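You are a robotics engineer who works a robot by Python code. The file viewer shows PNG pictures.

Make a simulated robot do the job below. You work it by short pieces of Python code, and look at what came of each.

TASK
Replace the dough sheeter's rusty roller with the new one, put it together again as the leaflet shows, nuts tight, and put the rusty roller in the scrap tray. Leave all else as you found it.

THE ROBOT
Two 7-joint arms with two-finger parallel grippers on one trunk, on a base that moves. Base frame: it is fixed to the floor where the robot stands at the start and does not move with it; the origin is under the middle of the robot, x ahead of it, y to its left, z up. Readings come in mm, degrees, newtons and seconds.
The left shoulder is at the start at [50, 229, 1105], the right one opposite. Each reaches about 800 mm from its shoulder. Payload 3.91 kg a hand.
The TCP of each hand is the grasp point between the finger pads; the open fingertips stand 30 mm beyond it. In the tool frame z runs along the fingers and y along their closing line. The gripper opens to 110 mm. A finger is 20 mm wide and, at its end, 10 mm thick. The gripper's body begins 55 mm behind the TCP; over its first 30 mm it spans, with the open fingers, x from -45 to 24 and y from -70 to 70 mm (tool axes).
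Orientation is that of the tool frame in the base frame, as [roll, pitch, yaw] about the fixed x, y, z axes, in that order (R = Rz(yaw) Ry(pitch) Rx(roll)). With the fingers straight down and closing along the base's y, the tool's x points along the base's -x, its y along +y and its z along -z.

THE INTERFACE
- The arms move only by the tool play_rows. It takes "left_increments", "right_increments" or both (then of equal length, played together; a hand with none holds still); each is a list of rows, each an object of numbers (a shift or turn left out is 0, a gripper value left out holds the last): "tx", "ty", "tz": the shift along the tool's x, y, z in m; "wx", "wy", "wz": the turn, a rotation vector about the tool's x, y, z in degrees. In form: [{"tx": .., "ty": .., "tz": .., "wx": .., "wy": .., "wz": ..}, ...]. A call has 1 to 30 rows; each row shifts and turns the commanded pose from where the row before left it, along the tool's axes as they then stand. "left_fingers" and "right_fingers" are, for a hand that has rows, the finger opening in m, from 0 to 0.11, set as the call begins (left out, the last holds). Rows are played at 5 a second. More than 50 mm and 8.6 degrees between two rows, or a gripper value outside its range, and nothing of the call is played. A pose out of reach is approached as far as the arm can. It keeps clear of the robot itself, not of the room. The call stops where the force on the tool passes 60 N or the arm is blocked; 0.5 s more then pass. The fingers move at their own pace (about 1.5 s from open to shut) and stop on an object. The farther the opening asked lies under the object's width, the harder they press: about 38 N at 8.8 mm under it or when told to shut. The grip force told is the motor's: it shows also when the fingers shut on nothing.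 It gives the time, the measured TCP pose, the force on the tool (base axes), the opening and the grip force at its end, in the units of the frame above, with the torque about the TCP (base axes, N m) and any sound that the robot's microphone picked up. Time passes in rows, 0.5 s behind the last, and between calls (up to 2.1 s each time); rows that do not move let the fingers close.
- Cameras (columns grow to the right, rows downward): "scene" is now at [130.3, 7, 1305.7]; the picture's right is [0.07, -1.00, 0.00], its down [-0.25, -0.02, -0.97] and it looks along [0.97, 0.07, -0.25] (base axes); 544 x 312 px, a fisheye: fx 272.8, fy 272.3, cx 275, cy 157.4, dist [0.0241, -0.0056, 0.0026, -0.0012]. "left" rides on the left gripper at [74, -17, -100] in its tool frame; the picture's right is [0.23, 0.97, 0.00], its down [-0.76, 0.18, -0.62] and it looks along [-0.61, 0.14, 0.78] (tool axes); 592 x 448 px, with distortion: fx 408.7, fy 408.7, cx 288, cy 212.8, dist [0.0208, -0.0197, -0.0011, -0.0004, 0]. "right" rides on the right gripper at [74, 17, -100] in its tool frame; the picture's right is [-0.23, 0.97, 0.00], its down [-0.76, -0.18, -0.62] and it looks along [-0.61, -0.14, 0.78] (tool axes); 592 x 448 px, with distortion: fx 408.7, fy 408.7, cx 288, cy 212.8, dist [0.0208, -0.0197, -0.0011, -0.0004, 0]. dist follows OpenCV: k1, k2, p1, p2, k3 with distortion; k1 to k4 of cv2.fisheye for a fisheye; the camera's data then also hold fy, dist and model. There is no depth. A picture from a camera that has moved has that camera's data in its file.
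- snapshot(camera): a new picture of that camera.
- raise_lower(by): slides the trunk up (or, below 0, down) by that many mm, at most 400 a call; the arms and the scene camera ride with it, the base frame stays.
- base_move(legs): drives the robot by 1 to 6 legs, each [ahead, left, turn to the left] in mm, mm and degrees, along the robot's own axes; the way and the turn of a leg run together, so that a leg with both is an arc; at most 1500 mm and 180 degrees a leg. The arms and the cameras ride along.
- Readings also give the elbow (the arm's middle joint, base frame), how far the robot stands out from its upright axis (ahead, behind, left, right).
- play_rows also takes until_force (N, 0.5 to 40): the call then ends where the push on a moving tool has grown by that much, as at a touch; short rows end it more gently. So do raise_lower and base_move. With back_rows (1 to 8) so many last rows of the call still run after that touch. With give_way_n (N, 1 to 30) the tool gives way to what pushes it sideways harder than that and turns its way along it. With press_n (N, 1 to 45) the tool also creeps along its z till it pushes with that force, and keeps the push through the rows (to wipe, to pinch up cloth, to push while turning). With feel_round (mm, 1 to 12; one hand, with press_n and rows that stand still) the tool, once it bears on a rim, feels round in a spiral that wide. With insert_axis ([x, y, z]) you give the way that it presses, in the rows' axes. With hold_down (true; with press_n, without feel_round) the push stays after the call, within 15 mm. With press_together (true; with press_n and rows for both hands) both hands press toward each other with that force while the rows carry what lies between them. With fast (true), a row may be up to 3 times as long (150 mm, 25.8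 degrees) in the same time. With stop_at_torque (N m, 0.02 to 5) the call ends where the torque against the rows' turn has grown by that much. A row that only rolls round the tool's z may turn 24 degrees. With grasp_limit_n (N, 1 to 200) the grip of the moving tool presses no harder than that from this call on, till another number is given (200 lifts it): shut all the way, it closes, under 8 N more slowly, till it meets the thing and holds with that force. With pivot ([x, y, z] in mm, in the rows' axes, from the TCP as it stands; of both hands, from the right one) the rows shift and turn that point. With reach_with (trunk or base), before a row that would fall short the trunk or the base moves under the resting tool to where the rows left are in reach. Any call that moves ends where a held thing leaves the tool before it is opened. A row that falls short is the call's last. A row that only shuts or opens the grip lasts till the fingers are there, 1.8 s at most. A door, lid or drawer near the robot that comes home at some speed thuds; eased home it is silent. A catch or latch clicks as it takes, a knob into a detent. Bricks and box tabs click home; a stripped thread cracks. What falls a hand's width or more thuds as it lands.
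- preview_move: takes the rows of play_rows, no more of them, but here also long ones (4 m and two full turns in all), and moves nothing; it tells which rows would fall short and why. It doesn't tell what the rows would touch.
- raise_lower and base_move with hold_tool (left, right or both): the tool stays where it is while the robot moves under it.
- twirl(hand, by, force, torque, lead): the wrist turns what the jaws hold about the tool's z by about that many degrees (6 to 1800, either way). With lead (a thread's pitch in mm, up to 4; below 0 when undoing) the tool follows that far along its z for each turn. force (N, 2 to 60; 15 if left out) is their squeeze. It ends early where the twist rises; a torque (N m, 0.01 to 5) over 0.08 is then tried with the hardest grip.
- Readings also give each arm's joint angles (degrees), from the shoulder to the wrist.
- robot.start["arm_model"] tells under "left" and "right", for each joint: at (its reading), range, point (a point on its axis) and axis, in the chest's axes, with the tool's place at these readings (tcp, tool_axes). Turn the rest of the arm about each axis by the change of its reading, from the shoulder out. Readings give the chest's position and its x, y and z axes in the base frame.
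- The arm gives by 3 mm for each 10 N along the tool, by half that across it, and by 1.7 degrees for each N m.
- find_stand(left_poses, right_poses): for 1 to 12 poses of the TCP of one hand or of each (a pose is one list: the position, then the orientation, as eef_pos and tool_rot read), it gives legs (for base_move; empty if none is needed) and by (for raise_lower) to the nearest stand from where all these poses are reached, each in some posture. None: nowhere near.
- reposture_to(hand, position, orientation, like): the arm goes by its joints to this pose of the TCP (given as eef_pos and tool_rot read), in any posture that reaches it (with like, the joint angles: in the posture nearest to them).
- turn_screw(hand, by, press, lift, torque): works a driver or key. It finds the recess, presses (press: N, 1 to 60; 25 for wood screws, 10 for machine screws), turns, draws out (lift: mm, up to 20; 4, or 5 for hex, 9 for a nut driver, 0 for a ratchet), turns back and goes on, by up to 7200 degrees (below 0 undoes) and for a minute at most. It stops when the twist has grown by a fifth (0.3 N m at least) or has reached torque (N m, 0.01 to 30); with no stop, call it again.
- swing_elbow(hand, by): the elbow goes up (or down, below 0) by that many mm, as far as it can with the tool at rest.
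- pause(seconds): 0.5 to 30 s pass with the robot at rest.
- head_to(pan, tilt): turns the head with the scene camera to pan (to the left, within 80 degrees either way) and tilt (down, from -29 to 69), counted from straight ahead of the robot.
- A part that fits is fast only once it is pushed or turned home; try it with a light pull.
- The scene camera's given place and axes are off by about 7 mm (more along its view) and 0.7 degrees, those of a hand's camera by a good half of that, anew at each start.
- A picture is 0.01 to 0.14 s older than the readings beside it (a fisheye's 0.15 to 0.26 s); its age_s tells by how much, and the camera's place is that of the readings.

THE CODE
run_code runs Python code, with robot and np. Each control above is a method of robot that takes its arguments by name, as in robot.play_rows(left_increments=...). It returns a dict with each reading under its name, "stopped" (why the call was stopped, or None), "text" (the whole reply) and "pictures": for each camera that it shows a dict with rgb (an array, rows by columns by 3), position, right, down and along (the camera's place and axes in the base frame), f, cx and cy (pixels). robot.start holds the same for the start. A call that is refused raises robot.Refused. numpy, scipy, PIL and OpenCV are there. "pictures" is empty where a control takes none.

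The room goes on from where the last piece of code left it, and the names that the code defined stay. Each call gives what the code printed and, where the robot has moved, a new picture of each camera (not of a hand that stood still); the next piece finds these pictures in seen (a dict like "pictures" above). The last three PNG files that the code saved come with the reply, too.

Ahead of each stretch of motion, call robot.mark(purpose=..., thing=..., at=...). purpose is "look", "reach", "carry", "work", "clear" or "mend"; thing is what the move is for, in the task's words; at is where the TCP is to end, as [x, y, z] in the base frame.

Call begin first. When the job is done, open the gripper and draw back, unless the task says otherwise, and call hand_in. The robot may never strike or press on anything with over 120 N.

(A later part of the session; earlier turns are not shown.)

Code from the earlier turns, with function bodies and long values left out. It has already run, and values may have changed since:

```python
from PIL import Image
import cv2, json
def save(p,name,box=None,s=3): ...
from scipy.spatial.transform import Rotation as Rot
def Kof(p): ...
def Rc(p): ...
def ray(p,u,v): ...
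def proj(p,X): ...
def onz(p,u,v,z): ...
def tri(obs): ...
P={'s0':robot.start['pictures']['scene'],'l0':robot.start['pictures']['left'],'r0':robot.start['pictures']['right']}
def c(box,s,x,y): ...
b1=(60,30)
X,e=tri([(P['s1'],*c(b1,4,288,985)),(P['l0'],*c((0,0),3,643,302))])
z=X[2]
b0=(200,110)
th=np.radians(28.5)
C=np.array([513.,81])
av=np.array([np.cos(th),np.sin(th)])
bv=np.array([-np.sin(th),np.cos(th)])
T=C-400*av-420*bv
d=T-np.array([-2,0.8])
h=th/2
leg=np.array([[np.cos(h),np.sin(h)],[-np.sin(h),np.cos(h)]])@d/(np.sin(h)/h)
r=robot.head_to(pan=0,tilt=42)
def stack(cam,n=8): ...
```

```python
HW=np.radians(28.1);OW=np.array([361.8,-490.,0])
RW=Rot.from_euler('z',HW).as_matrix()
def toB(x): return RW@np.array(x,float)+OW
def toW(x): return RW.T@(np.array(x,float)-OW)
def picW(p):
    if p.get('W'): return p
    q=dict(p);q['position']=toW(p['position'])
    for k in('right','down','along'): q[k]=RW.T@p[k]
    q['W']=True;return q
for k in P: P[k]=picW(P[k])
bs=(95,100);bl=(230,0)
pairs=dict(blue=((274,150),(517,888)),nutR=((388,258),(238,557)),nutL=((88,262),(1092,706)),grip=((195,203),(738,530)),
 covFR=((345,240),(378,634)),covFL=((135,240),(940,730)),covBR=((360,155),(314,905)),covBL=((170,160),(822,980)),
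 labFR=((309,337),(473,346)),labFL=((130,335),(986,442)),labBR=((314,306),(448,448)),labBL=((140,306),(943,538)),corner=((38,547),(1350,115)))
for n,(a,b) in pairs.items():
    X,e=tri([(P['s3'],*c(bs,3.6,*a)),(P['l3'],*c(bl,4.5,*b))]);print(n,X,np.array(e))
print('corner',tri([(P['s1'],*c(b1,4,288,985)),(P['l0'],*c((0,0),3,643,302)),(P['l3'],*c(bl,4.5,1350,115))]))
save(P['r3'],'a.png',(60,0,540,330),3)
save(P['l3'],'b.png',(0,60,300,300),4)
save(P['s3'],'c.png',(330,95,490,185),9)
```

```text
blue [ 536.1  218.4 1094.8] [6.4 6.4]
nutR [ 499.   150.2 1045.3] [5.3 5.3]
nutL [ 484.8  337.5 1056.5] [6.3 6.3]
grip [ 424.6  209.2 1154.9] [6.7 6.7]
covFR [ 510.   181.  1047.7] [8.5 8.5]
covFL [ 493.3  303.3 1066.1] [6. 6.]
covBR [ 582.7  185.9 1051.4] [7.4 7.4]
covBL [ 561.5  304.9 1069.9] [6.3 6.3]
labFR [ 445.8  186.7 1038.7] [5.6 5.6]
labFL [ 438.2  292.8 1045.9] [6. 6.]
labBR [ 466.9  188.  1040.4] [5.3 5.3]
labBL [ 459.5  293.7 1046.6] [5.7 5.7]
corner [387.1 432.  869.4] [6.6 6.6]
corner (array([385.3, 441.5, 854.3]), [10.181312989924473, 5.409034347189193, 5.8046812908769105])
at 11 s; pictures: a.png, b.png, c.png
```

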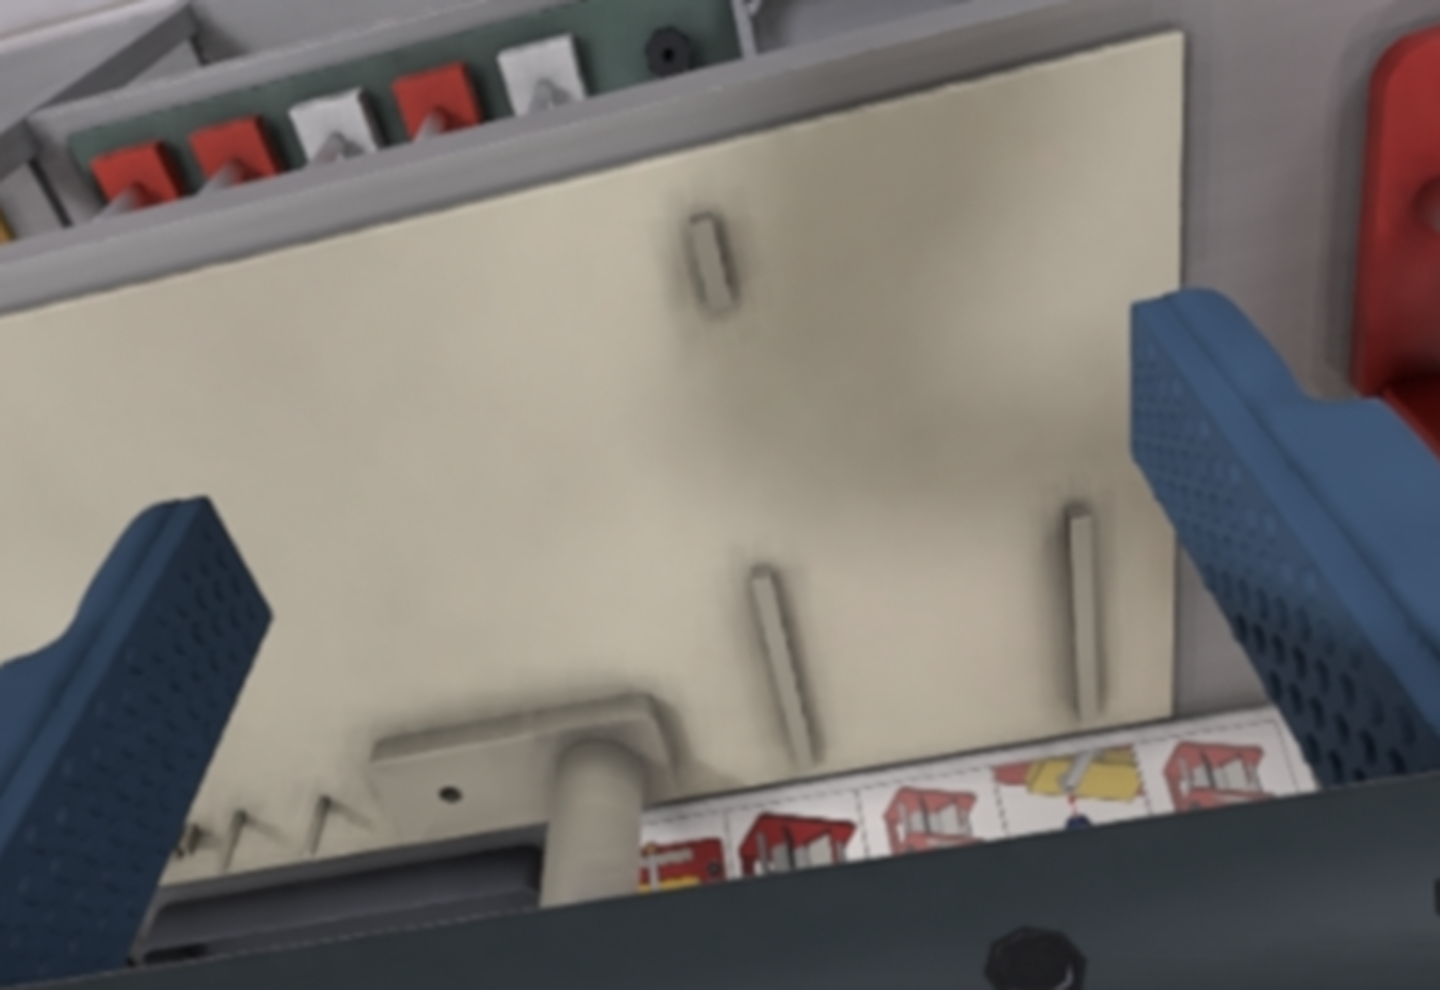

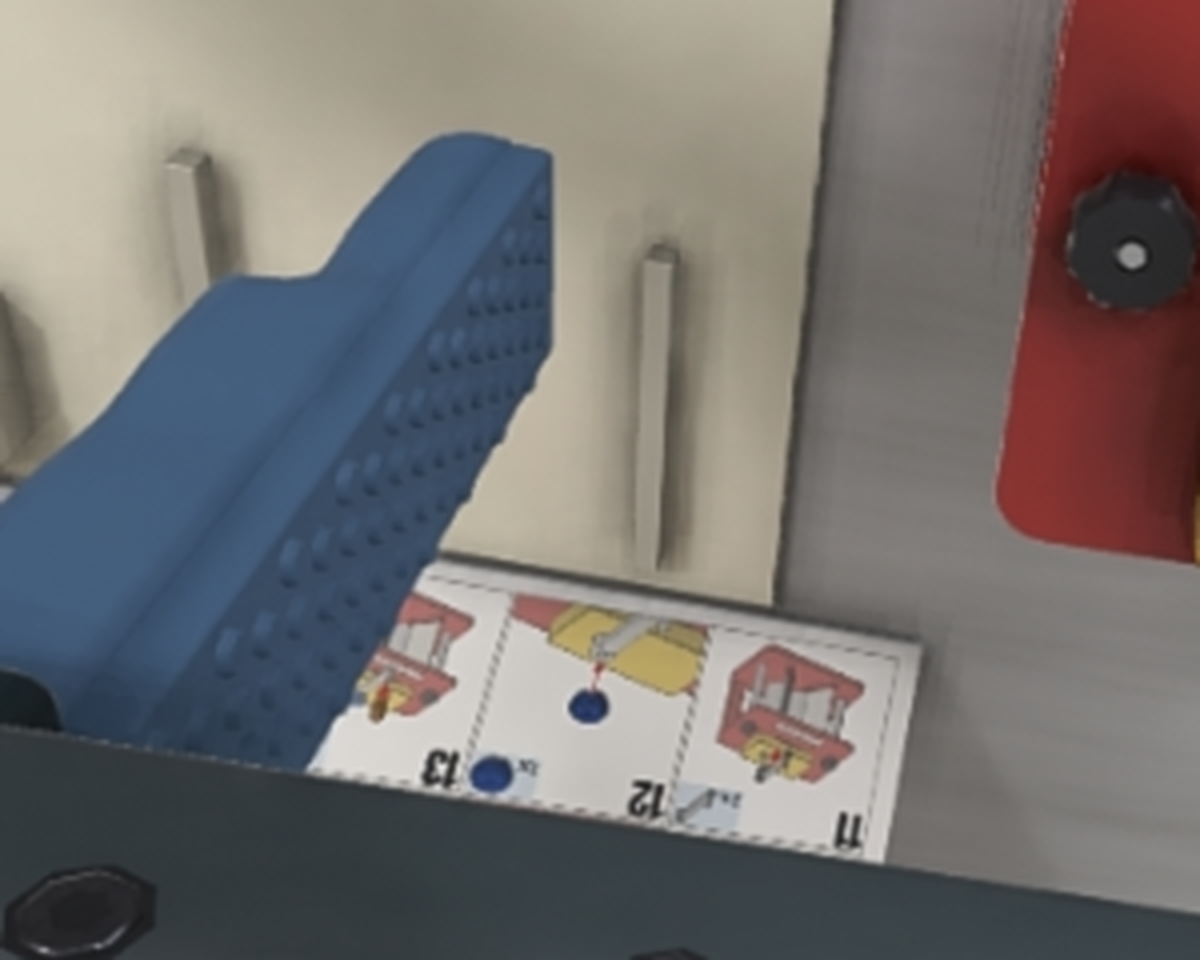

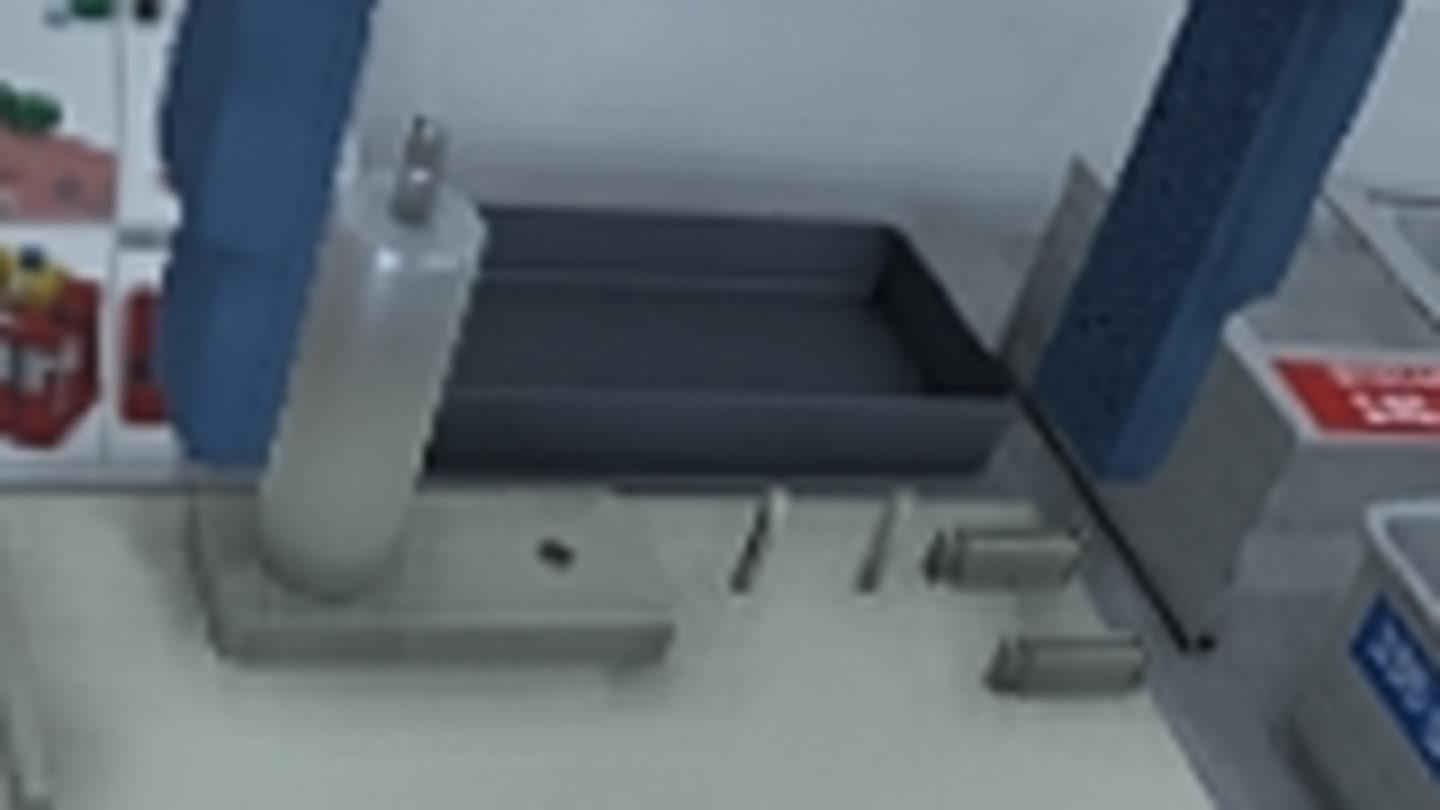

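```python
from scipy.spatial.transform import Slerp
LAST={}
def upd(r):
    for k,v in r.items():
        if k not in('pictures','text'): LAST[k]=v
    return r
upd(r)
def pose(h,r=None):
    r=r or LAST
    return toW(r[h+'_eef_pos']), RW.T@Rot.from_euler('xyz',r[h+'_tool_rot'],degrees=True).as_matrix()
RD=np.diag([-1.,1,-1])
def Rz(a): return Rot.from_euler('z',a,degrees=True).as_matrix()
def Ry(a): return Rot.from_euler('y',a,degrees=True).as_matrix()
def Rx(a): return Rot.from_euler('x',a,degrees=True).as_matrix()
def ori(yaw=0,fwd=0): return Rz(yaw)@Ry(-fwd)@RD   # fwd: fingers lean forward
def path(p0,R0,wps,v=35,w=7,blend=30,ramp=2.0):
    ps=[np.array(p0,float)];Rs=[R0]
    for q in wps:
        if isinstance(q,tuple) and len(q)==2: ps.append(np.array(q[0],float));Rs.append(q[1] if q[1] is not None else Rs[-1])
        else: ps.append(np.array(q,float));Rs.append(Rs[-1])
    cost=[max(np.linalg.norm(ps[i+1]-ps[i])/v,np.degrees(Rot.from_matrix(Rs[i].T@Rs[i+1]).magnitude())/w,1e-3) for i in range(len(ps)-1)]
    s=np.r_[0,np.cumsum(cost)];S=s[-1]
    sl=Slerp(s,Rot.from_matrix(np.array(Rs)));ps=np.array(ps)
    def pos(t):
        for i in range(1,len(ps)-1):
            b=min(blend/v,cost[i-1]/2,cost[i]/2)
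            if b>0 and abs(t-s[i])<b:
                A=np.array([np.interp(s[i]-b,s,ps[:,k]) for k in range(3)]);B=np.array([np.interp(s[i]+b,s,ps[:,k]) for k in range(3)])
                u=(t-s[i]+b)/(2*b);return (1-u)**2*A+2*u*(1-u)*ps[i]+u*u*B
        return np.array([np.interp(t,s,ps[:,k]) for k in range(3)])
    n=max(1,int(np.ceil(S+min(ramp,S))))
    wt=np.array([min(1,(i+0.5)/ramp,(n-i-0.5)/ramp) if ramp>0 else 1 for i in range(n)]);ts=np.cumsum(wt)/wt.sum()*S
    return [(pos(min(t,S)),sl(min(t,S)).as_matrix()) for t in ts]
def torows(p0,R0,pl):
    rows=[];p,R=np.array(p0,float),R0
    for q,Q in pl:
        t=R.T@(q-p)/1000;wv=np.degrees(Rot.from_matrix(R.T@Q).as_rotvec())
        rows.append(dict(tx=float(t[0]),ty=float(t[1]),tz=float(t[2]),wx=float(wv[0]),wy=float(wv[1]),wz=float(wv[2])));p,R=q,Q
    return rows
def state(h,r=None):
    r=r or LAST;p,R=pose(h,r);e=Rot.from_matrix(R@RD.T).as_euler('xyz',degrees=True)
    return f"{h} p={p} rpy={e} F={RW.T@np.array(r[h+'_wrist_force'])} T={np.array2string(RW.T@np.array(r[h+'_ft_torque']),precision=2)} open={r[h+'_opening']} grip={r[h+'_grip_force']} J={np.array(r[h+'_joint angles'])} t={r['clock']}"
def extra(r):
    ks=('clock','left_','right_','trunk travel','robot x','stands out','chest ','head pan')
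    return ' | '.join(l for l in r['text'].split('\n') if not l.startswith(ks))
def mark(purpose,thing,at): robot.mark(purpose=purpose,thing=thing,at=[float(x) for x in toB(at)])
def go(h,wps,f=None,v=35,w=7,blend=30,ramp=2.0,hold=0,quiet=False,**kw):
    p0,R0=pose(h);rows=torows(p0,R0,path(p0,R0,wps,v,w,blend,ramp))+[{}]*hold
    for i in range(0,len(rows),30):
        a={h+'_increments':[x or dict(tz=0.0) for x in rows[i:i+30]]}
        if f is not None: a[h+'_fingers']=f/1000
        r=upd(robot.play_rows(**a,**kw))
        if r['stopped']: break
    if not quiet: print(state(h),'| stop:',r['stopped'],'|',extra(r))
    return r
def prev(h,wps):
    p0,R0=pose(h);pl=[];R=R0
    for q in wps:
        if isinstance(q,tuple) and len(q)==2: R=q[1];pl.append((np.array(q[0],float),R))
        else: pl.append((np.array(q,float),R))
    r=robot.preview_move(**{h+'_increments':torows(p0,R0,pl)});print(extra(r));return r
for n,q in dict(leafBL=(241,149),matBL=(261,150.5),matFL=(255,256),matFR=(491,237),matBR=(446,151),rollerbase=(366.5,157.5),trayFR=(439,147)).items(): print(n,onz(P['s3'],*q,850))
print(tri([(P['s3'],241,149),(P['l3'],*c((0,60),4,922,645))]),tri([(P['s3'],261,150.5),(P['l3'],*c((0,60),4,775,603)),(P['r3'],*c((60,0),3,1173,716))]))
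print(tri([(P['s3'],239.5,55),(P['s1'],*c(b1,4,230,170))]))
print(state('left'));print(state('right'))
```

```text
leafBL [802.4 109.4 850. ]
matBL [794.3  43.1 850. ]
matFL [417.2  45.8 850. ]
matFR [ 412.9 -625.8  850. ]
matBR [ 793.2 -639.7  850. ]
rollerbase [ 758.6 -302.2  850. ]
trayFR [ 816.  -618.3  850. ]
(array([814.8, 118. , 833.9]), [7.4396339561675715, 7.4396339561674]) (array([793.1,  51.5, 848.8]), [8.518257539754806, 7.911877820191756, 3.4017042490226532])
(array([ 920.3,  105.4, 1128.7]), [0.7608485236086404, 0.7608485236085587])
left p=[ 394.8  134.1 1308.5] rpy=[ 0.   0.  -0.1] F=[0.6 0.3 0.2] T=[-0.04 -0.03  0.  ] open=110.0 grip=0.1 J=[ 110.5   34.8  -73.5  100.3  -66.6  113.4 -107. ] t=10.7
right p=[ 326.6 -133.5 1291. ] rpy=[ 0.   0.  -0.2] F=[0.1 0.3 0.3] T=[-0.03  0.01  0.  ] open=110.0 grip=0.0 J=[103.9  36.7 -63.2 115.7 -62.4 115.2 -92. ] t=10.7
at 11 s; pictures: none, as the robot has not moved
```

```python
CAMT={}
for h,k in(('left','l3'),('right','r3')):
    p,R=pose(h);CAMT[h]=(R.T@(P[k]['position']-p),R.T@Rc(P[k]).T)
print(CAMT)
def simcam(h,p,R):
    q=dict(P['l3' if h=='left' else 'r3']);q['position']=np.array(p)+R@CAMT[h][0];M=R@CAMT[h][1];q['right'],q['down'],q['along']=M.T;return q
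def drawpts(p,pts,name,lines=(),s=2,box=None,r=2,col=(0,255,0)):
    im=Image.fromarray(p['rgb']);box=box or (0,0,im.width,im.height);im=np.array(im.crop(box).resize((int((box[2]-box[0])*s),int((box[3]-box[1])*s)),Image.LANCZOS))
    f=lambda X:((proj(p,X)-box[:2]+0.5)*s-0.5)
    if len(pts):
        for u in f(pts): cv2.circle(im,(int(round(u[0]*16)),int(round(u[1]*16))),r*16,col,-1,cv2.LINE_AA,4)
    for L in lines: cv2.polylines(im,[np.round(f(L)*16).astype(np.int32)],False,col,1,cv2.LINE_AA,4)
    Image.fromarray(im).save(name)
BL=np.array([805,110,850.]);U=np.array([115,0,280.]);V=np.array([0,-400,0.])
L=[[BL+U*i/3.4,BL+U*i/3.4+V] for i in range(4)]+[[BL+V*j/5,BL+V*j/5+U*3/3.4] for j in range(6)]
pL=np.array([600,-110,1105.]);RL=ori(8,33)
drawpts(simcam('right',pL,RL),[[758,-302,1010]],'a.png',L)
prev('right',[(pL,RL)])
```

```text
{'left': (array([ 74.4, -14.3, -99.9]), array([[ 0.2, -0.8, -0.6],
       [ 1. ,  0.2,  0.1],
       [ 0. , -0.6,  0.8]])), 'right': (array([ 74.2,  17.7, -99.5]), array([[-0.2, -0.8, -0.6],
       [ 1. , -0.2, -0.1],
       [-0. , -0.6,  0.8]]))}
every row is in reach
at 11 s; pictures: scene, a.png
```

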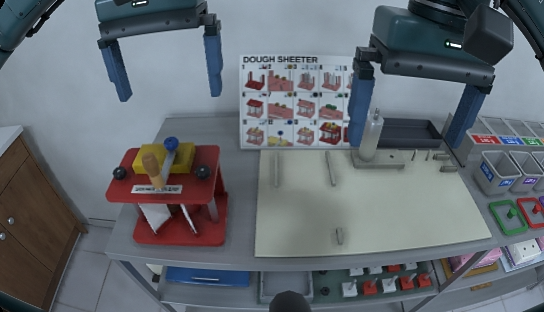

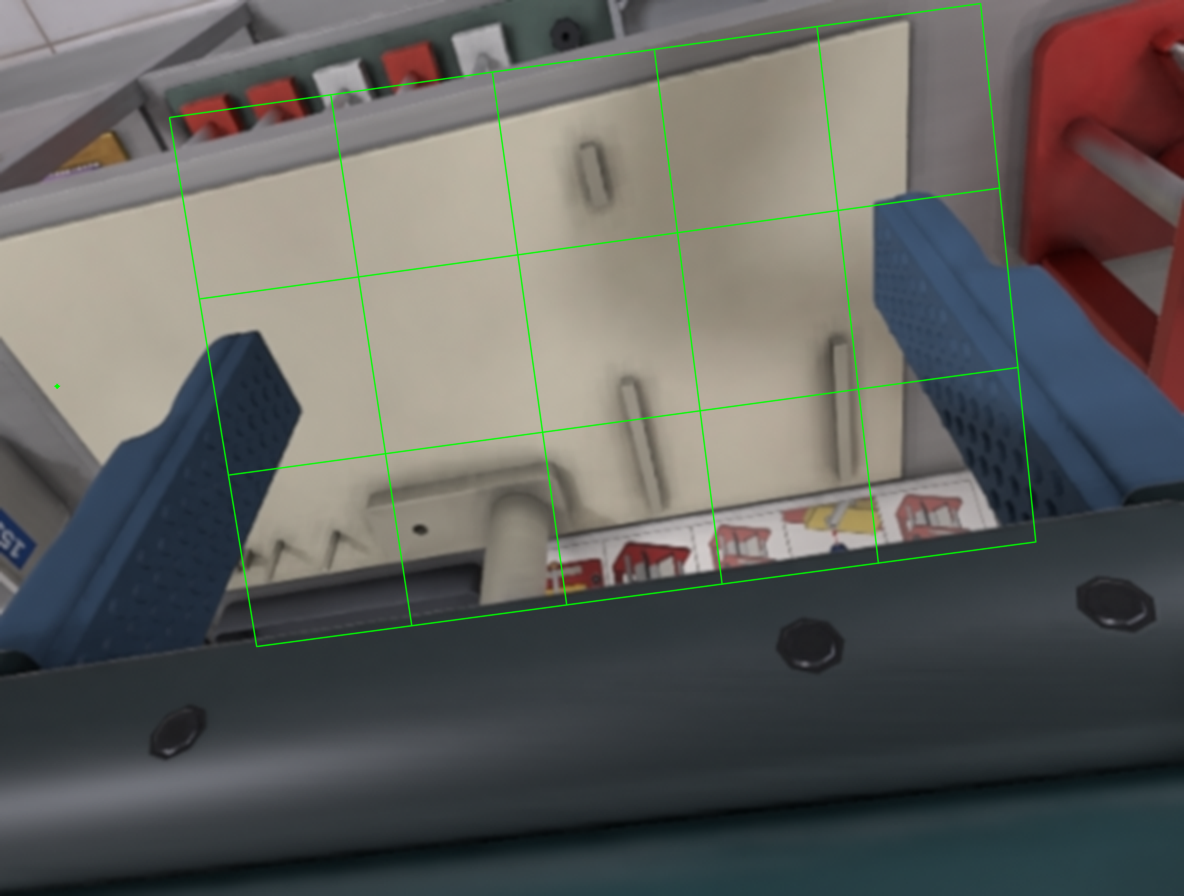

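```python
pL=np.array([600,-115,1110.]);RL=ori(8,35)
mark('look','leaflet',pL)
r=go('right',[(pL,RL)],v=40)
def shot(name,cam,n=6):
    p=picW(stack(cam,n));p['cam']=cam;P[name]=p;return p
shot('r4','right',10);shot('s4','scene')
im=np.ascontiguousarray(P['r4']['rgb'][::-1,::-1])
save(im,'a.png',(50,110,330,448),4);save(im,'b.png',(280,110,560,448),4)
```

```text
right p=[ 597.5 -114.1 1110.8] rpy=[ -0.1 -35.    8.2] F=[ 1.  -0.7 -0.5] T=[-0.01 -0.05 -0.03] open=110.0 grip=0.1 J=[  89.4   32.5  -90.4   92.5 -119.5   68.7 -122.5] t=13.4 | stop: None | right joints allow a turn about the tool's z of: [330.0, -50.0]
at 13 s; pictures: scene, right, a.png, b.png
```

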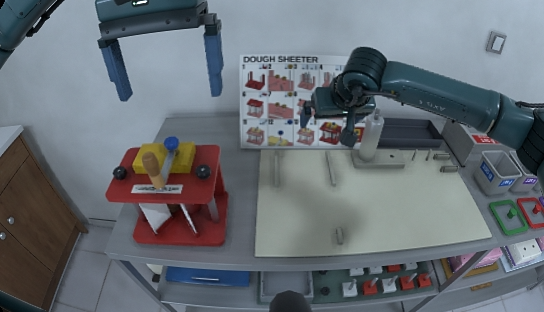

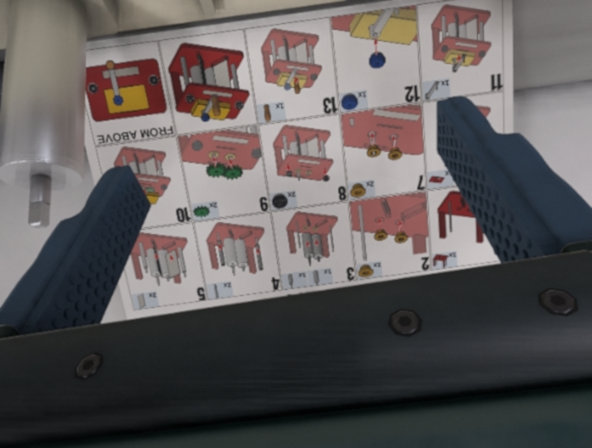

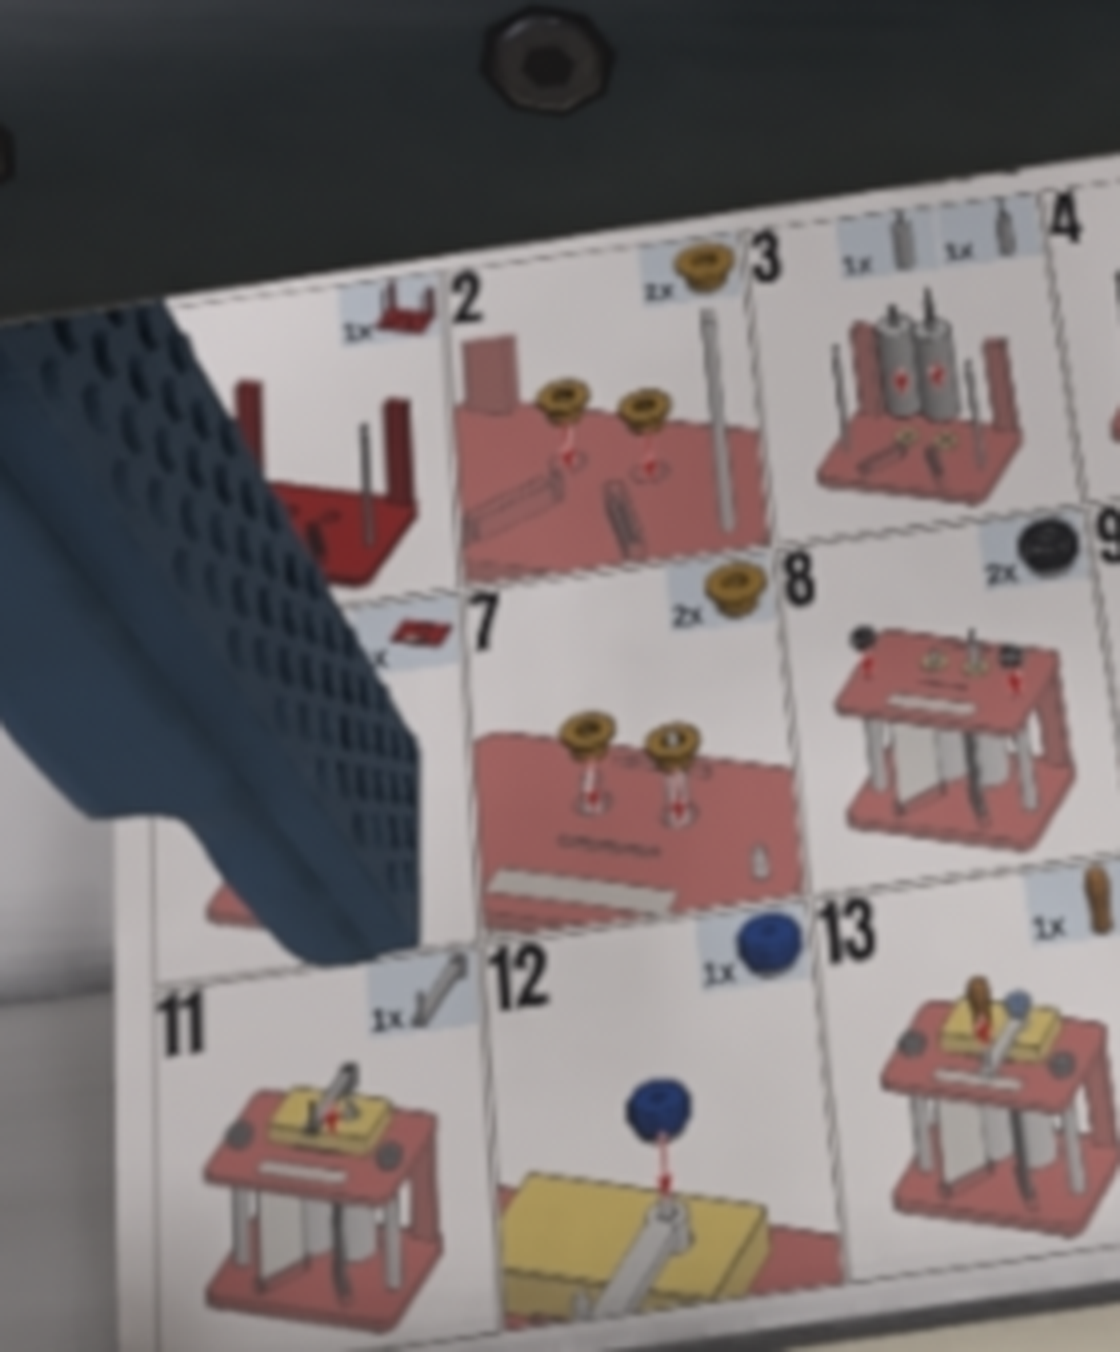

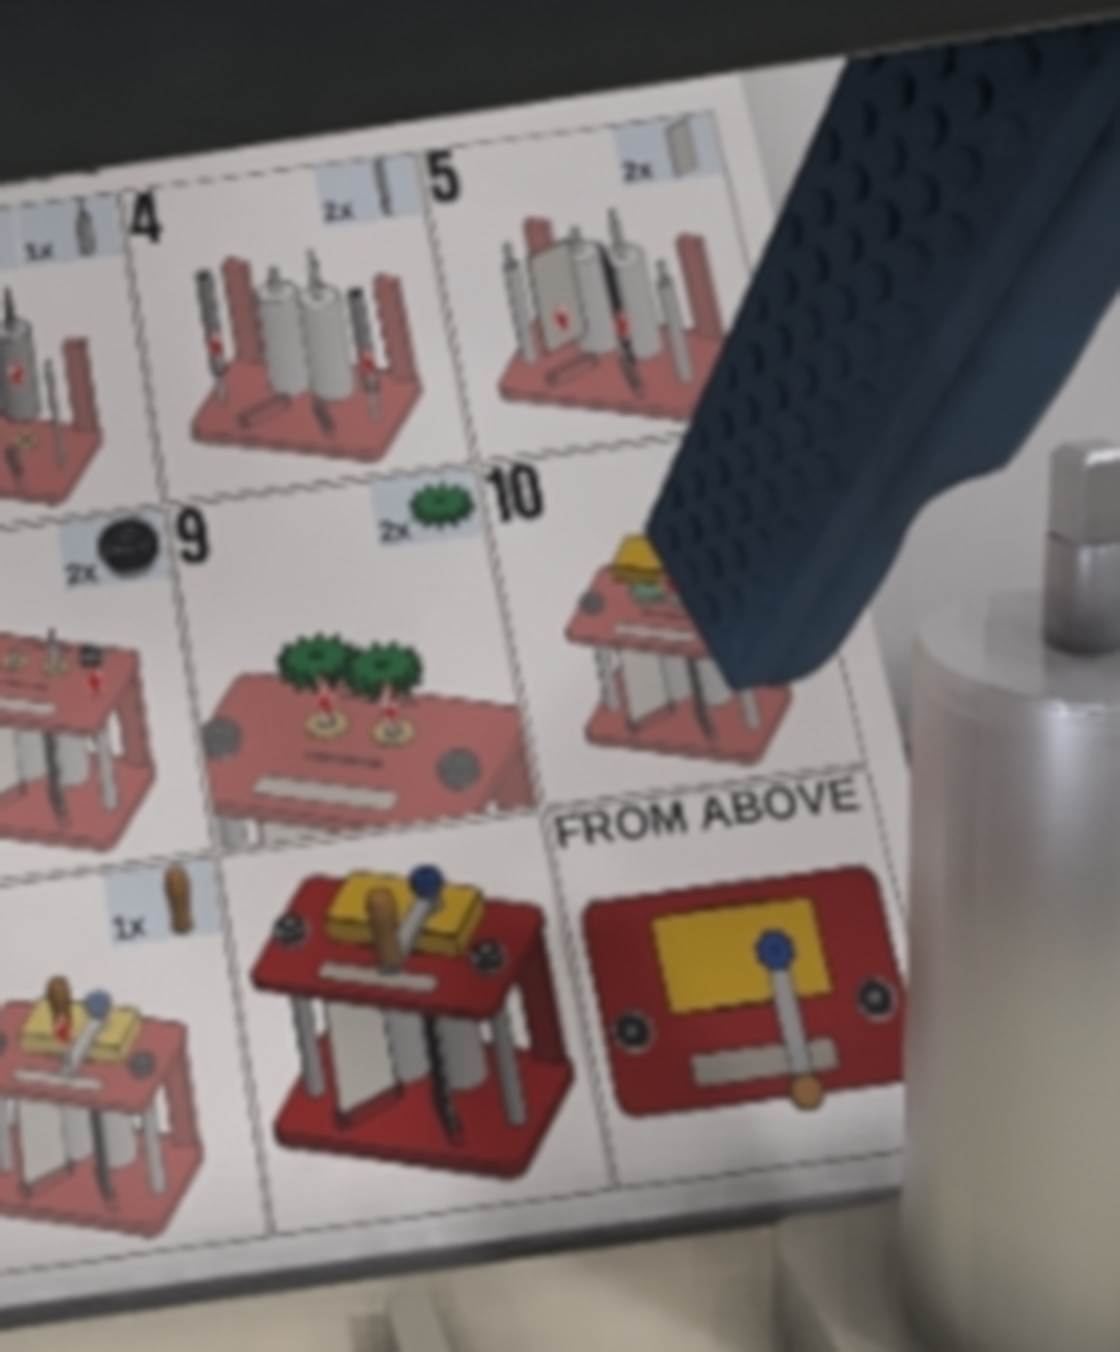

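```python
mark('look','bench and base clearance',pose('right')[0])
r=upd(robot.head_to(pan=0,tilt=69));print(r['stands out'])
shot('s5','scene')
save(P['s5'],'a.png',(100,0,450,312),3.5)
```

```text
[631.0, 295.0, 457.0, 439.0]
at 15 s; pictures: scene, a.png
```

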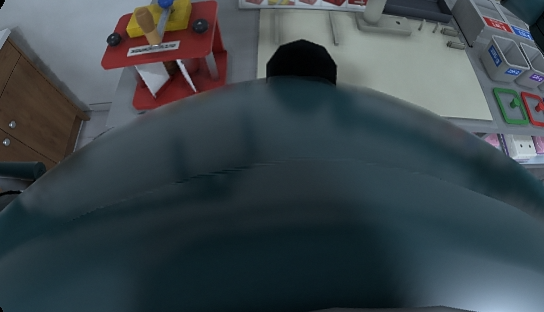

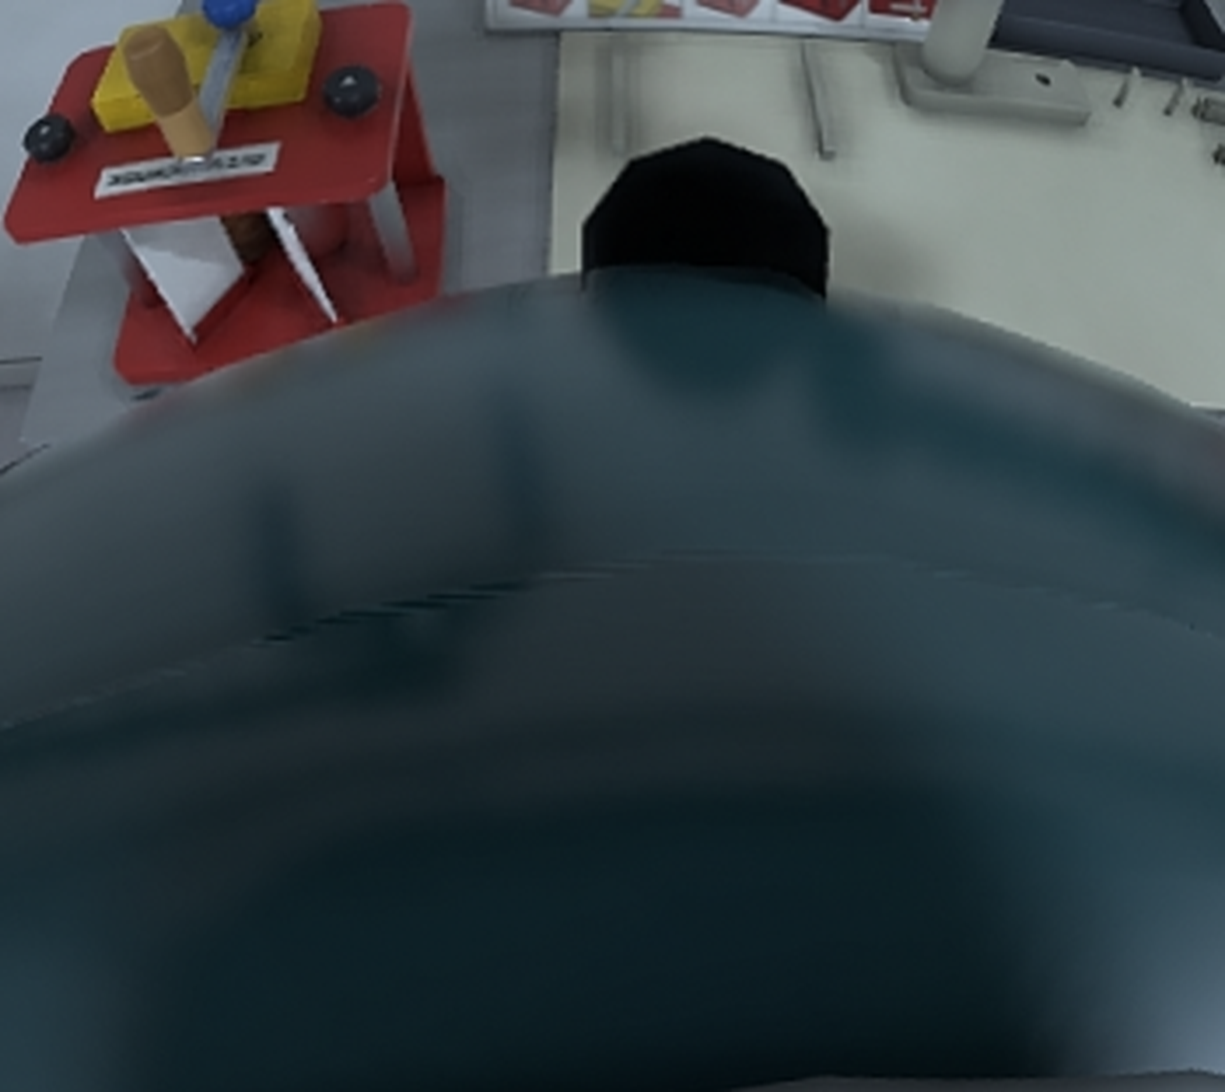

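```python
pW=np.array([310,-340,1150.]);RWt=ori(85,0)
r=prev('right',[(pW,RWt)])
if 'every row is in reach' in r['text']:
    mark('clear','leaflet',pW)
    r=go('right',[(pW,RWt)],v=40,w=8)
    upd(robot.head_to(pan=12,tilt=42))
    shot('r6','right');shot('s6','scene')
```

```text
right hand would fall short: row 1 (row 1: joint 7 at its end (1 is at the shoulder); short by 178.0 mm and 40.0 degrees; another posture of the arm reaches the last pose; with reach_with the robot looks for a place from which the rows are in reach)
at 15 s; pictures: scene
```

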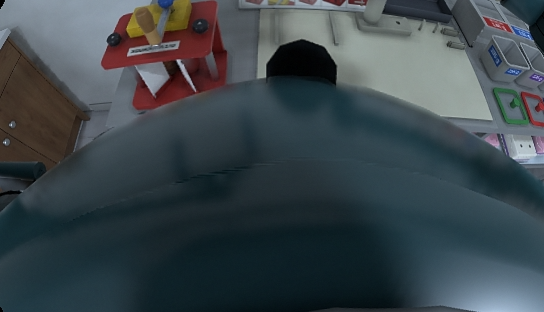

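```python
pW=np.array([300,-330,1130.]);RWt=ori(20,-18)
q=simcam('right',pW,RWt);print(q['position']);print(proj(q,[[300,0,250],[200,0,250],[250,-150,250],[150,-250,250],[385,0,850],[385,-100,150]]))
r=prev('right',[(pW,RWt)])
if 'every row is in reach' in r['text']:
    mark('clear','leaflet',pW)
    r=go('right',[(pW,RWt)],v=40,w=8)
    upd(robot.head_to(pan=12,tilt=42))
    shot('r6','right');shot('s6','scene')
```

```text
[ 256.5 -327.  1247.6]
[[456.9  94.9]
 [469.8  48. ]
 [396.7  62.8]
 [361.3   7.3]
 [621.3 236.3]
 [397.1 119.8]]
every row is in reach
right p=[ 301.8 -329.2 1128.8] rpy=[ 0.3 17.9 20.1] F=[-0.2  0.3 -1.1] T=[-0.04  0.03 -0.03] open=110.0 grip=0.0 J=[  93.6   75.4  -86.6  124.4  -75.9  110.6 -148.8] t=17.5 | stop: None | right joints allow a turn about the tool's z of: [320.0, -20.0]
at 19 s; pictures: scene, right
```

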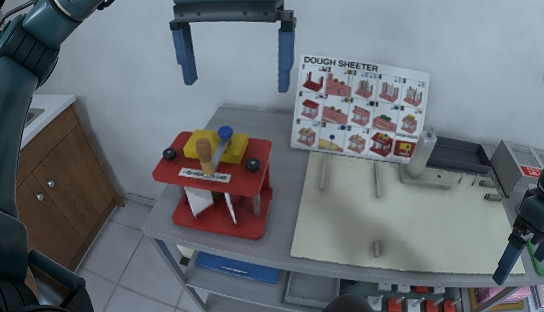

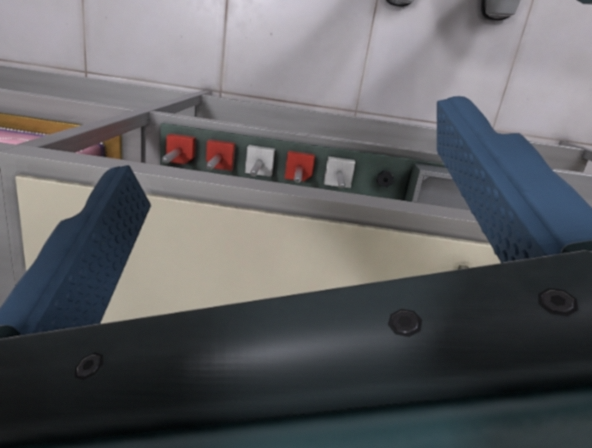

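```python
for z in(0,60,150):
    print(z,[onz(P['r6'],*q,z) for q in[(400,6),(498,20),(590,3),(300,2),(220,95),(360,115)]])
print([onz(P['r6'],*q,850) for q in[(15,176),(490,245),(300,205),(30,155)]])
save(P['r6'],'a.png',(300,0,592,130),4)
print(robot.find_stand(right_poses=[list(map(float,toB([880,-490,900])))+[180,0,-152]])['text'][:600])
```

```text
0 [array([ 106.7, -125. ,    0. ]), array([107.9, 139.2,   0. ]), array([ 38.9, 359.4,   0. ]), array([ 130.2, -392.9,    0. ]), array([ 402.9, -594. ,    0. ]), array([ 402.4, -174.7,    0. ])]
60 [array([ 114. , -134.7,   60. ]), array([115.1, 116.7,  60. ]), array([ 49.4, 326.3,  60. ]), array([ 136.4, -389.7,   60. ]), array([ 395.9, -581.2,   60. ]), array([ 395.4, -182.1,   60. ])]
150 [array([ 124.9, -149.3,  150. ]), array([125.9,  83. , 150. ]), array([ 65.2, 276.7, 150. ]), array([ 145.5, -384.9,  150. ]), array([ 385.3, -561.8,  150. ]), array([ 384.9, -193.1,  150. ])]
[array([ 415.4, -620.6,  850. ]), array([ 414.3, -121.8,  850. ]), array([ 401. , -321.6,  850. ]), array([ 390.1, -602.1,  850. ])]
legs: None
by: None
at 19 s; pictures: scene, a.png
```

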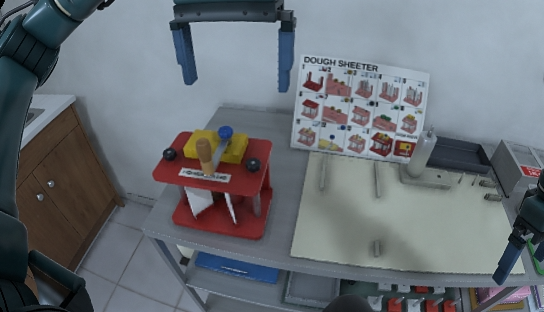

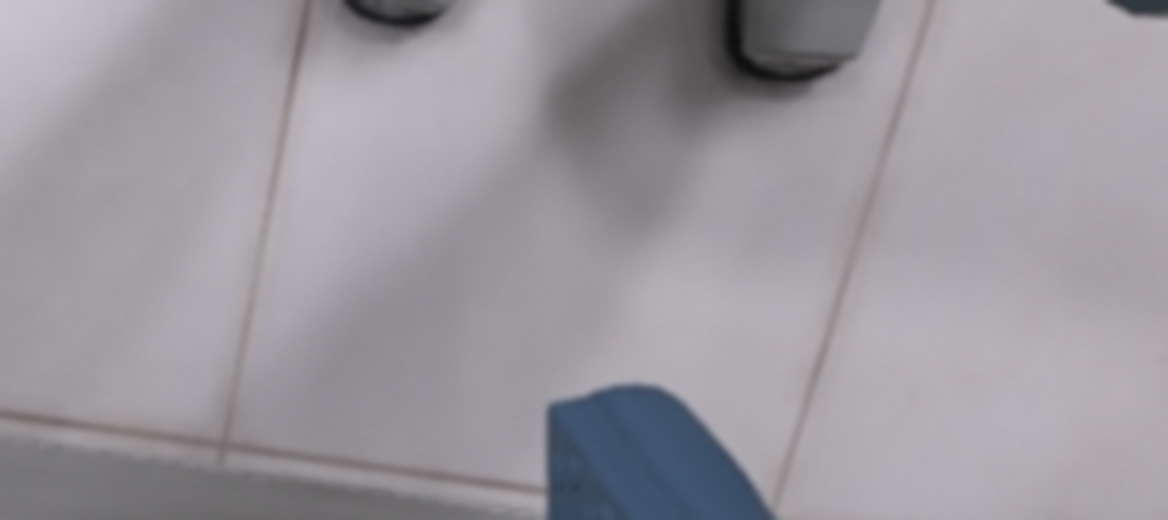

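```python
def orih(yaw,camleft=True,pitch=0):
    z=Rz(yaw)@np.array([1.,0,0]);x=Rz(yaw)@np.array([0,1. if camleft else -1.,0]);return np.array([x,np.cross(z,x),z]).T
def pv(h,wps,sh=(0,0,0)):
    print(h,[np.round(w[0]).tolist() for w in wps],end=' -> ')
    prev(h,[(np.array(p,float)-sh,R) for p,R in wps])
sh=np.array([50,-60,-60])
pv('left',[((536,218,1200),ori(90)),((536,218,1110),ori(90)),((490,340,1050),ori(90)),((490,340,1150),ori(90)),((460,-220,1150),ori(0)),((460,-220,885),ori(0)),((580,-80,885),ori(0))],sh)
pv('left',[((536,218,1260),ori(0)),((500,150,1260),ori(180)),((500,150,1050),ori(180))],sh)
for cl in(True,False):
  for yaw in(25,40):
    pv('right',[((380,-100,1100),orih(yaw,cl)),((390,220,1020),orih(yaw,cl)),((447,245,1020),orih(yaw,cl)),((447,245,1130),orih(yaw,cl)),((447,-250,1180),orih(yaw,cl))],sh)
```

```text
left [[536, 218, 1200], [536, 218, 1110], [490, 340, 1050], [490, 340, 1150], [460, -220, 1150], [460, -220, 885], [580, -80, 885]] -> every row is in reach
left [[536, 218, 1260], [500, 150, 1260], [500, 150, 1050]] -> every row is in reach
right [[380, -100, 1100], [390, 220, 1020], [447, 245, 1020], [447, 245, 1130], [447, -250, 1180]] -> right hand would fall short: row 1, 2, 3, 4, 5 (row 1: joint 4 at its end (1 is at the shoulder); short by 157.0 mm and 69.0 degrees; the last pose is in reach with the trunk moved by -200.0 mm; with reach_with the robot looks for a place from which the rows are in reach)
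right [[380, -100, 1100], [390, 220, 1020], [447, 245, 1020], [447, 245, 1130], [447, -250, 1180]] -> right hand would fall short: row 1, 2, 3, 4, 5 (row 1: joint 4 at its end (1 is at the shoulder); short by 130.0 mm and 53.0 degrees; the last pose is in reach with the trunk moved by -100.0 mm; with reach_with the robot looks for a place from which the rows are in reach)
right [[380, -100, 1100], [390, 220, 1020], [447, 245, 1020], [447, 245, 1130], [447, -250, 1180]] -> right hand would fall short: row 1, 2, 3, 4, 5 (row 1: joint 4 at its end (1 is at the shoulder); short by 218.0 mm and 101.0 degrees; the last pose is in reach with the trunk moved by -200.0 mm; with reach_with the robot looks for a place from which the rows are in reach)
right [[380, -100, 1100], [390, 220, 1020], [447, 245, 1020], [447, 245, 1130], [447, -250, 1180]] -> right hand would fall short: row 1, 2, 3, 4, 5 (row 1: joint 4 at its end (1 is at the shoulder); short by 222.0 mm and 111.0 degrees; the last pose is in reach with the trunk moved by -100.0 mm; with reach_with the robot looks for a place from which the rows are in reach)
at 19 s; pictures: scene
```

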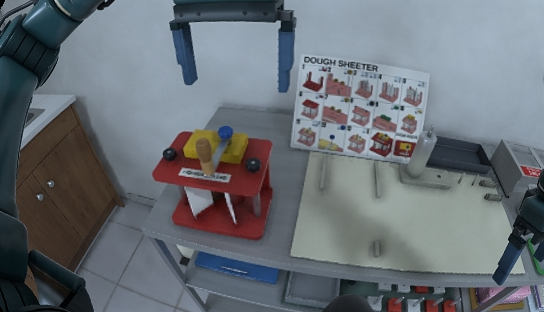

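```python
from scipy.optimize import least_squares
AM=robot.start['arm_model']
def fk(h,q,full=False):
    m=AM[h];R=np.eye(3);t=np.zeros(3);pts=[]
    for i in range(7):
        a=np.array(m['axis'][i]);a=a/np.linalg.norm(a);p=np.array(m['point'][i]);pts.append(R@p+t)
        Ri=Rot.from_rotvec(a*np.radians(q[i]-m['at'][i])).as_matrix();t=t+R@(p-Ri@p);R=R@Ri
    TA=Rot.from_matrix(np.array(m['tool_axes']).T).as_matrix()
    return (R@np.array(m['tcp'])+t,R@TA,pts) if full else (R@np.array(m['tcp'])+t,R@TA)
def chest(r=None):
    r=r or LAST;return toW(r['chest position']),RW.T@np.array(r['chest axes']).T
for h in('left','right'):
    cp,cR=chest();p,R=fk(h,LAST[h+'_joint angles']);print(cp+cR@p,pose(h)[0],np.degrees(Rot.from_matrix((cR@R).T@pose(h)[1]).as_rotvec()))
print(chest())
def ik(h,p,R,cp,cR=np.eye(3),q0=None,wq=0.02):
    rg=np.array(AM[h]['range']);q0=np.clip(np.array(LAST[h+'_joint angles'] if q0 is None else q0,float),rg[:,0]+1,rg[:,1]-1)
    pc=cR.T@(np.array(p)-cp);Rcc=cR.T@R
    def f(q):
        a,B=fk(h,q);mg=np.minimum(q-rg[:,0],rg[:,1]-q)
        return np.r_[a-pc,3*np.degrees(Rot.from_matrix(B.T@Rcc).as_rotvec()),wq*(q-q0),0.1*np.maximum(0,15-mg)]
    s=least_squares(f,q0,bounds=(rg[:,0],rg[:,1]));q=s.x;pts=fk(h,q,True)[2]
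    return q,np.linalg.norm(s.fun[:6]),cp+cR@pts[3],cp+cR@pts[5]
rng=np.random.default_rng(0)
def iks(h,p,R,cp,n=10,cR=np.eye(3)):
    rg=np.array(AM[h]['range']);out=[]
    for i in range(n):
        q,e,el,wr=ik(h,p,R,cp,cR,None if i==0 else rng.uniform(rg[:,0],rg[:,1]),wq=0.003)
        if e<1: out.append((q,el,wr))
    return out
for cpos in([0,0,1215],[50,-60,1215]):
  for cl in(True,False):
    o=iks('right',(447,245,1020),orih(30,cl),np.array(cpos),6);print(cpos,cl)
    for q,el,wr in o: print('  ',q,el,wr)
```

```text
[ 395.5  135.2 1308.9] [ 395.1  135.9 1307.7] [-0.1  0.   0.1]
[ 301.8 -330.3 1128.8] [ 301.8 -328.9 1128.6] [-0.  -0.1  0. ]
(array([   1. ,    1. , 1273.7]), array([[ 1.,  0.,  0.],
       [-0.,  1.,  0.],
       [ 0.,  0.,  1.]]))
[0, 0, 1215] True
   [  73.4  -15.5 -112.5   82.4  -19.9  -74.4 -160. ] [ 329.3 -128.3 1123.5] [ 282.4  150.  1019.9]
   [ 51.8 -11.  -91.7  82.3 142.4  63.6  -0.8] [ 285.8 -150.4 1028.6] [ 282.4  150.  1020. ]
   [  73.2  -15.4 -112.3   82.4  -20.1  -74.4 -160.2] [ 329.2 -128.6 1122.7] [ 282.4  150.  1019.9]
[0, 0, 1215] False
[50, -60, 1215] True
   [ 36.8 -23.  -84.4  73.2 -50.3 -59.7 170.6] [ 268.  -149.5  994. ] [ 282.5  149.6 1020. ]
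[50, -60, 1215] False
   [ 36.7 -23.  -84.3  73.2 129.5  59.5 170.4] [ 267.4 -149.5  993.5] [ 282.6  149.5 1020.1]
   [ 42.4 -22.8 -89.4  73.1 -45.3 -63.7  -5.3] [ 287.8 -150.5 1009.9] [ 282.5  149.9 1020. ]
   [ 44.  -22.8 -90.8  73.1 -43.8 -64.7  -4.1] [ 293.1 -150.5 1014.9] [ 282.5  149.9 1020. ]
   [ 42.7 -22.8 -89.6  73.1 -45.  -63.8  -5.1] [ 288.7 -150.5 1010.7] [ 282.5  149.9 1020. ]
at 19 s; pictures: none, as the robot has not moved
```

```python
for st in([0,0,0],[40,0,0],[40,0,-60],[60,30,0],[60,-40,0]):
  for yaw in(20,35):
    o=iks('right',(447,245,1020),orih(yaw,True),np.array([0,0,1274.])+st,5)
    rg=np.array(AM['right']['range'])
    print(st,yaw,[ (np.round(q).astype(int).tolist(),np.round(el-st).astype(int).tolist()) for q,el,wr in sorted(o,key=lambda x:-np.minimum(x[0]-rg[:,0],rg[:,1]-x[0]).min())[:1]])
    pv('right',[((447,245,1020),orih(yaw,True))],np.array(st))
```

```text
[0, 0, 0] 20 [([58, -20, -110, 68, -29, -78, -162], [288, -103, 1119])]
right [[447, 245, 1020]] -> right hand would fall short: row 1 (row 1: joint 5 at its end (1 is at the shoulder); short by 210.0 mm and 46.0 degrees; another posture of the arm reaches the last pose; with reach_with the robot looks for a place from which the rows are in reach)
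[0, 0, 0] 35 [([17, -16, -59, 76, -67, -28, 162], [146, -126, 997])]
right [[447, 245, 1020]] -> right hand would fall short: row 1 (row 1: joint 5 at its end (1 is at the shoulder); short by 157.0 mm and 31.0 degrees; another posture of the arm reaches the last pose; with reach_with the robot looks for a place from which the rows are in reach)
[40, 0, 0] 20 [([15, -20, -70, 73, -77, -52, 171], [132, -104, 1002])]
right [[447, 245, 1020]] -> right hand would fall short: row 1 (row 1: joint 5 at its end (1 is at the shoulder); short by 216.0 mm and 48.0 degrees; another posture of the arm reaches the last pose; with reach_with the robot looks for a place from which the rows are in reach)
[40, 0, 0] 35 [([40, -8, -92, 81, 130, 57, 2], [246, -164, 1042])]
right [[447, 245, 1020]] -> right hand would fall short: row 1 (row 1: joint 5 at its end (1 is at the shoulder); short by 167.0 mm and 34.0 degrees; another posture of the arm reaches the last pose; with reach_with the robot looks for a place from which the rows are in reach)
[40, 0, -60] 20 [([42, -17, -90, 82, 134, 76, -7], [246, -119, 1060])]
right [[447, 245, 1020]] -> right hand would fall short: row 1 (row 1: joint 5 at its end (1 is at the shoulder); short by 195.0 mm and 44.0 degrees; another posture of the arm reaches the last pose; with reach_with the robot looks for a place from which the rows are in reach)
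[40, 0, -60] 35 [([52, -9, -95, 90, 143, 65, -2], [287, -162, 1085])]
right [[447, 245, 1020]] -> right hand would fall short: row 1 (row 1: joint 5 at its end (1 is at the shoulder); short by 161.0 mm and 33.0 degrees; another posture of the arm reaches the last pose; with reach_with the robot looks for a place from which the rows are in reach)
[60, 30, 0] 20 [([9, -15, -69, 83, -78, -51, 166], [106, -130, 985])]
right [[447, 245, 1020]] -> right hand would fall short: row 1 (row 1: joint 5 at its end (1 is at the shoulder); short by 206.0 mm and 48.0 degrees; the last pose is in reach with the trunk moved by -50.0 mm; with reach_with the robot looks for a place from which the rows are in reach)
[60, 30, 0] 35 [([55, -6, -109, 90, 140, 72, 12], [297, -178, 1093])]
right [[447, 245, 1020]] -> right hand would fall short: row 1 (row 1: joint 5 at its end (1 is at the shoulder); short by 157.0 mm and 34.0 degrees; another posture of the arm reaches the last pose; with reach_with the robot looks for a place from which the rows are in reach)
[60, -40, 0] 20 []
right [[447, 245, 1020]] -> right hand would fall short: row 1 (row 1: joint 5 at its end (1 is at the shoulder); short by 235.0 mm and 49.0 degrees; no clear posture reaches the last pose from here; it does with the base 0.0 mm ahead and 100.0 to the left and the trunk moved by -150.0; it does with the tool turned by [-16.0, 14.0, 21.0] degrees about the base axes; with reach_with the robot looks for a place from which the rows are in reach)
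[60, -40, 0] 35 [([36, -16, -91, 74, 126, 56, 0], [222, -124, 1038])]
right [[447, 245, 1020]] -> right hand would fall short: row 1 (row 1: joint 5 at its end (1 is at the shoulder); short by 196.0 mm and 38.0 degrees; the last pose is in reach with the trunk moved by -50.0 mm; with reach_with the robot looks for a place from which the rows are in reach)
at 19 s; pictures: scene
```

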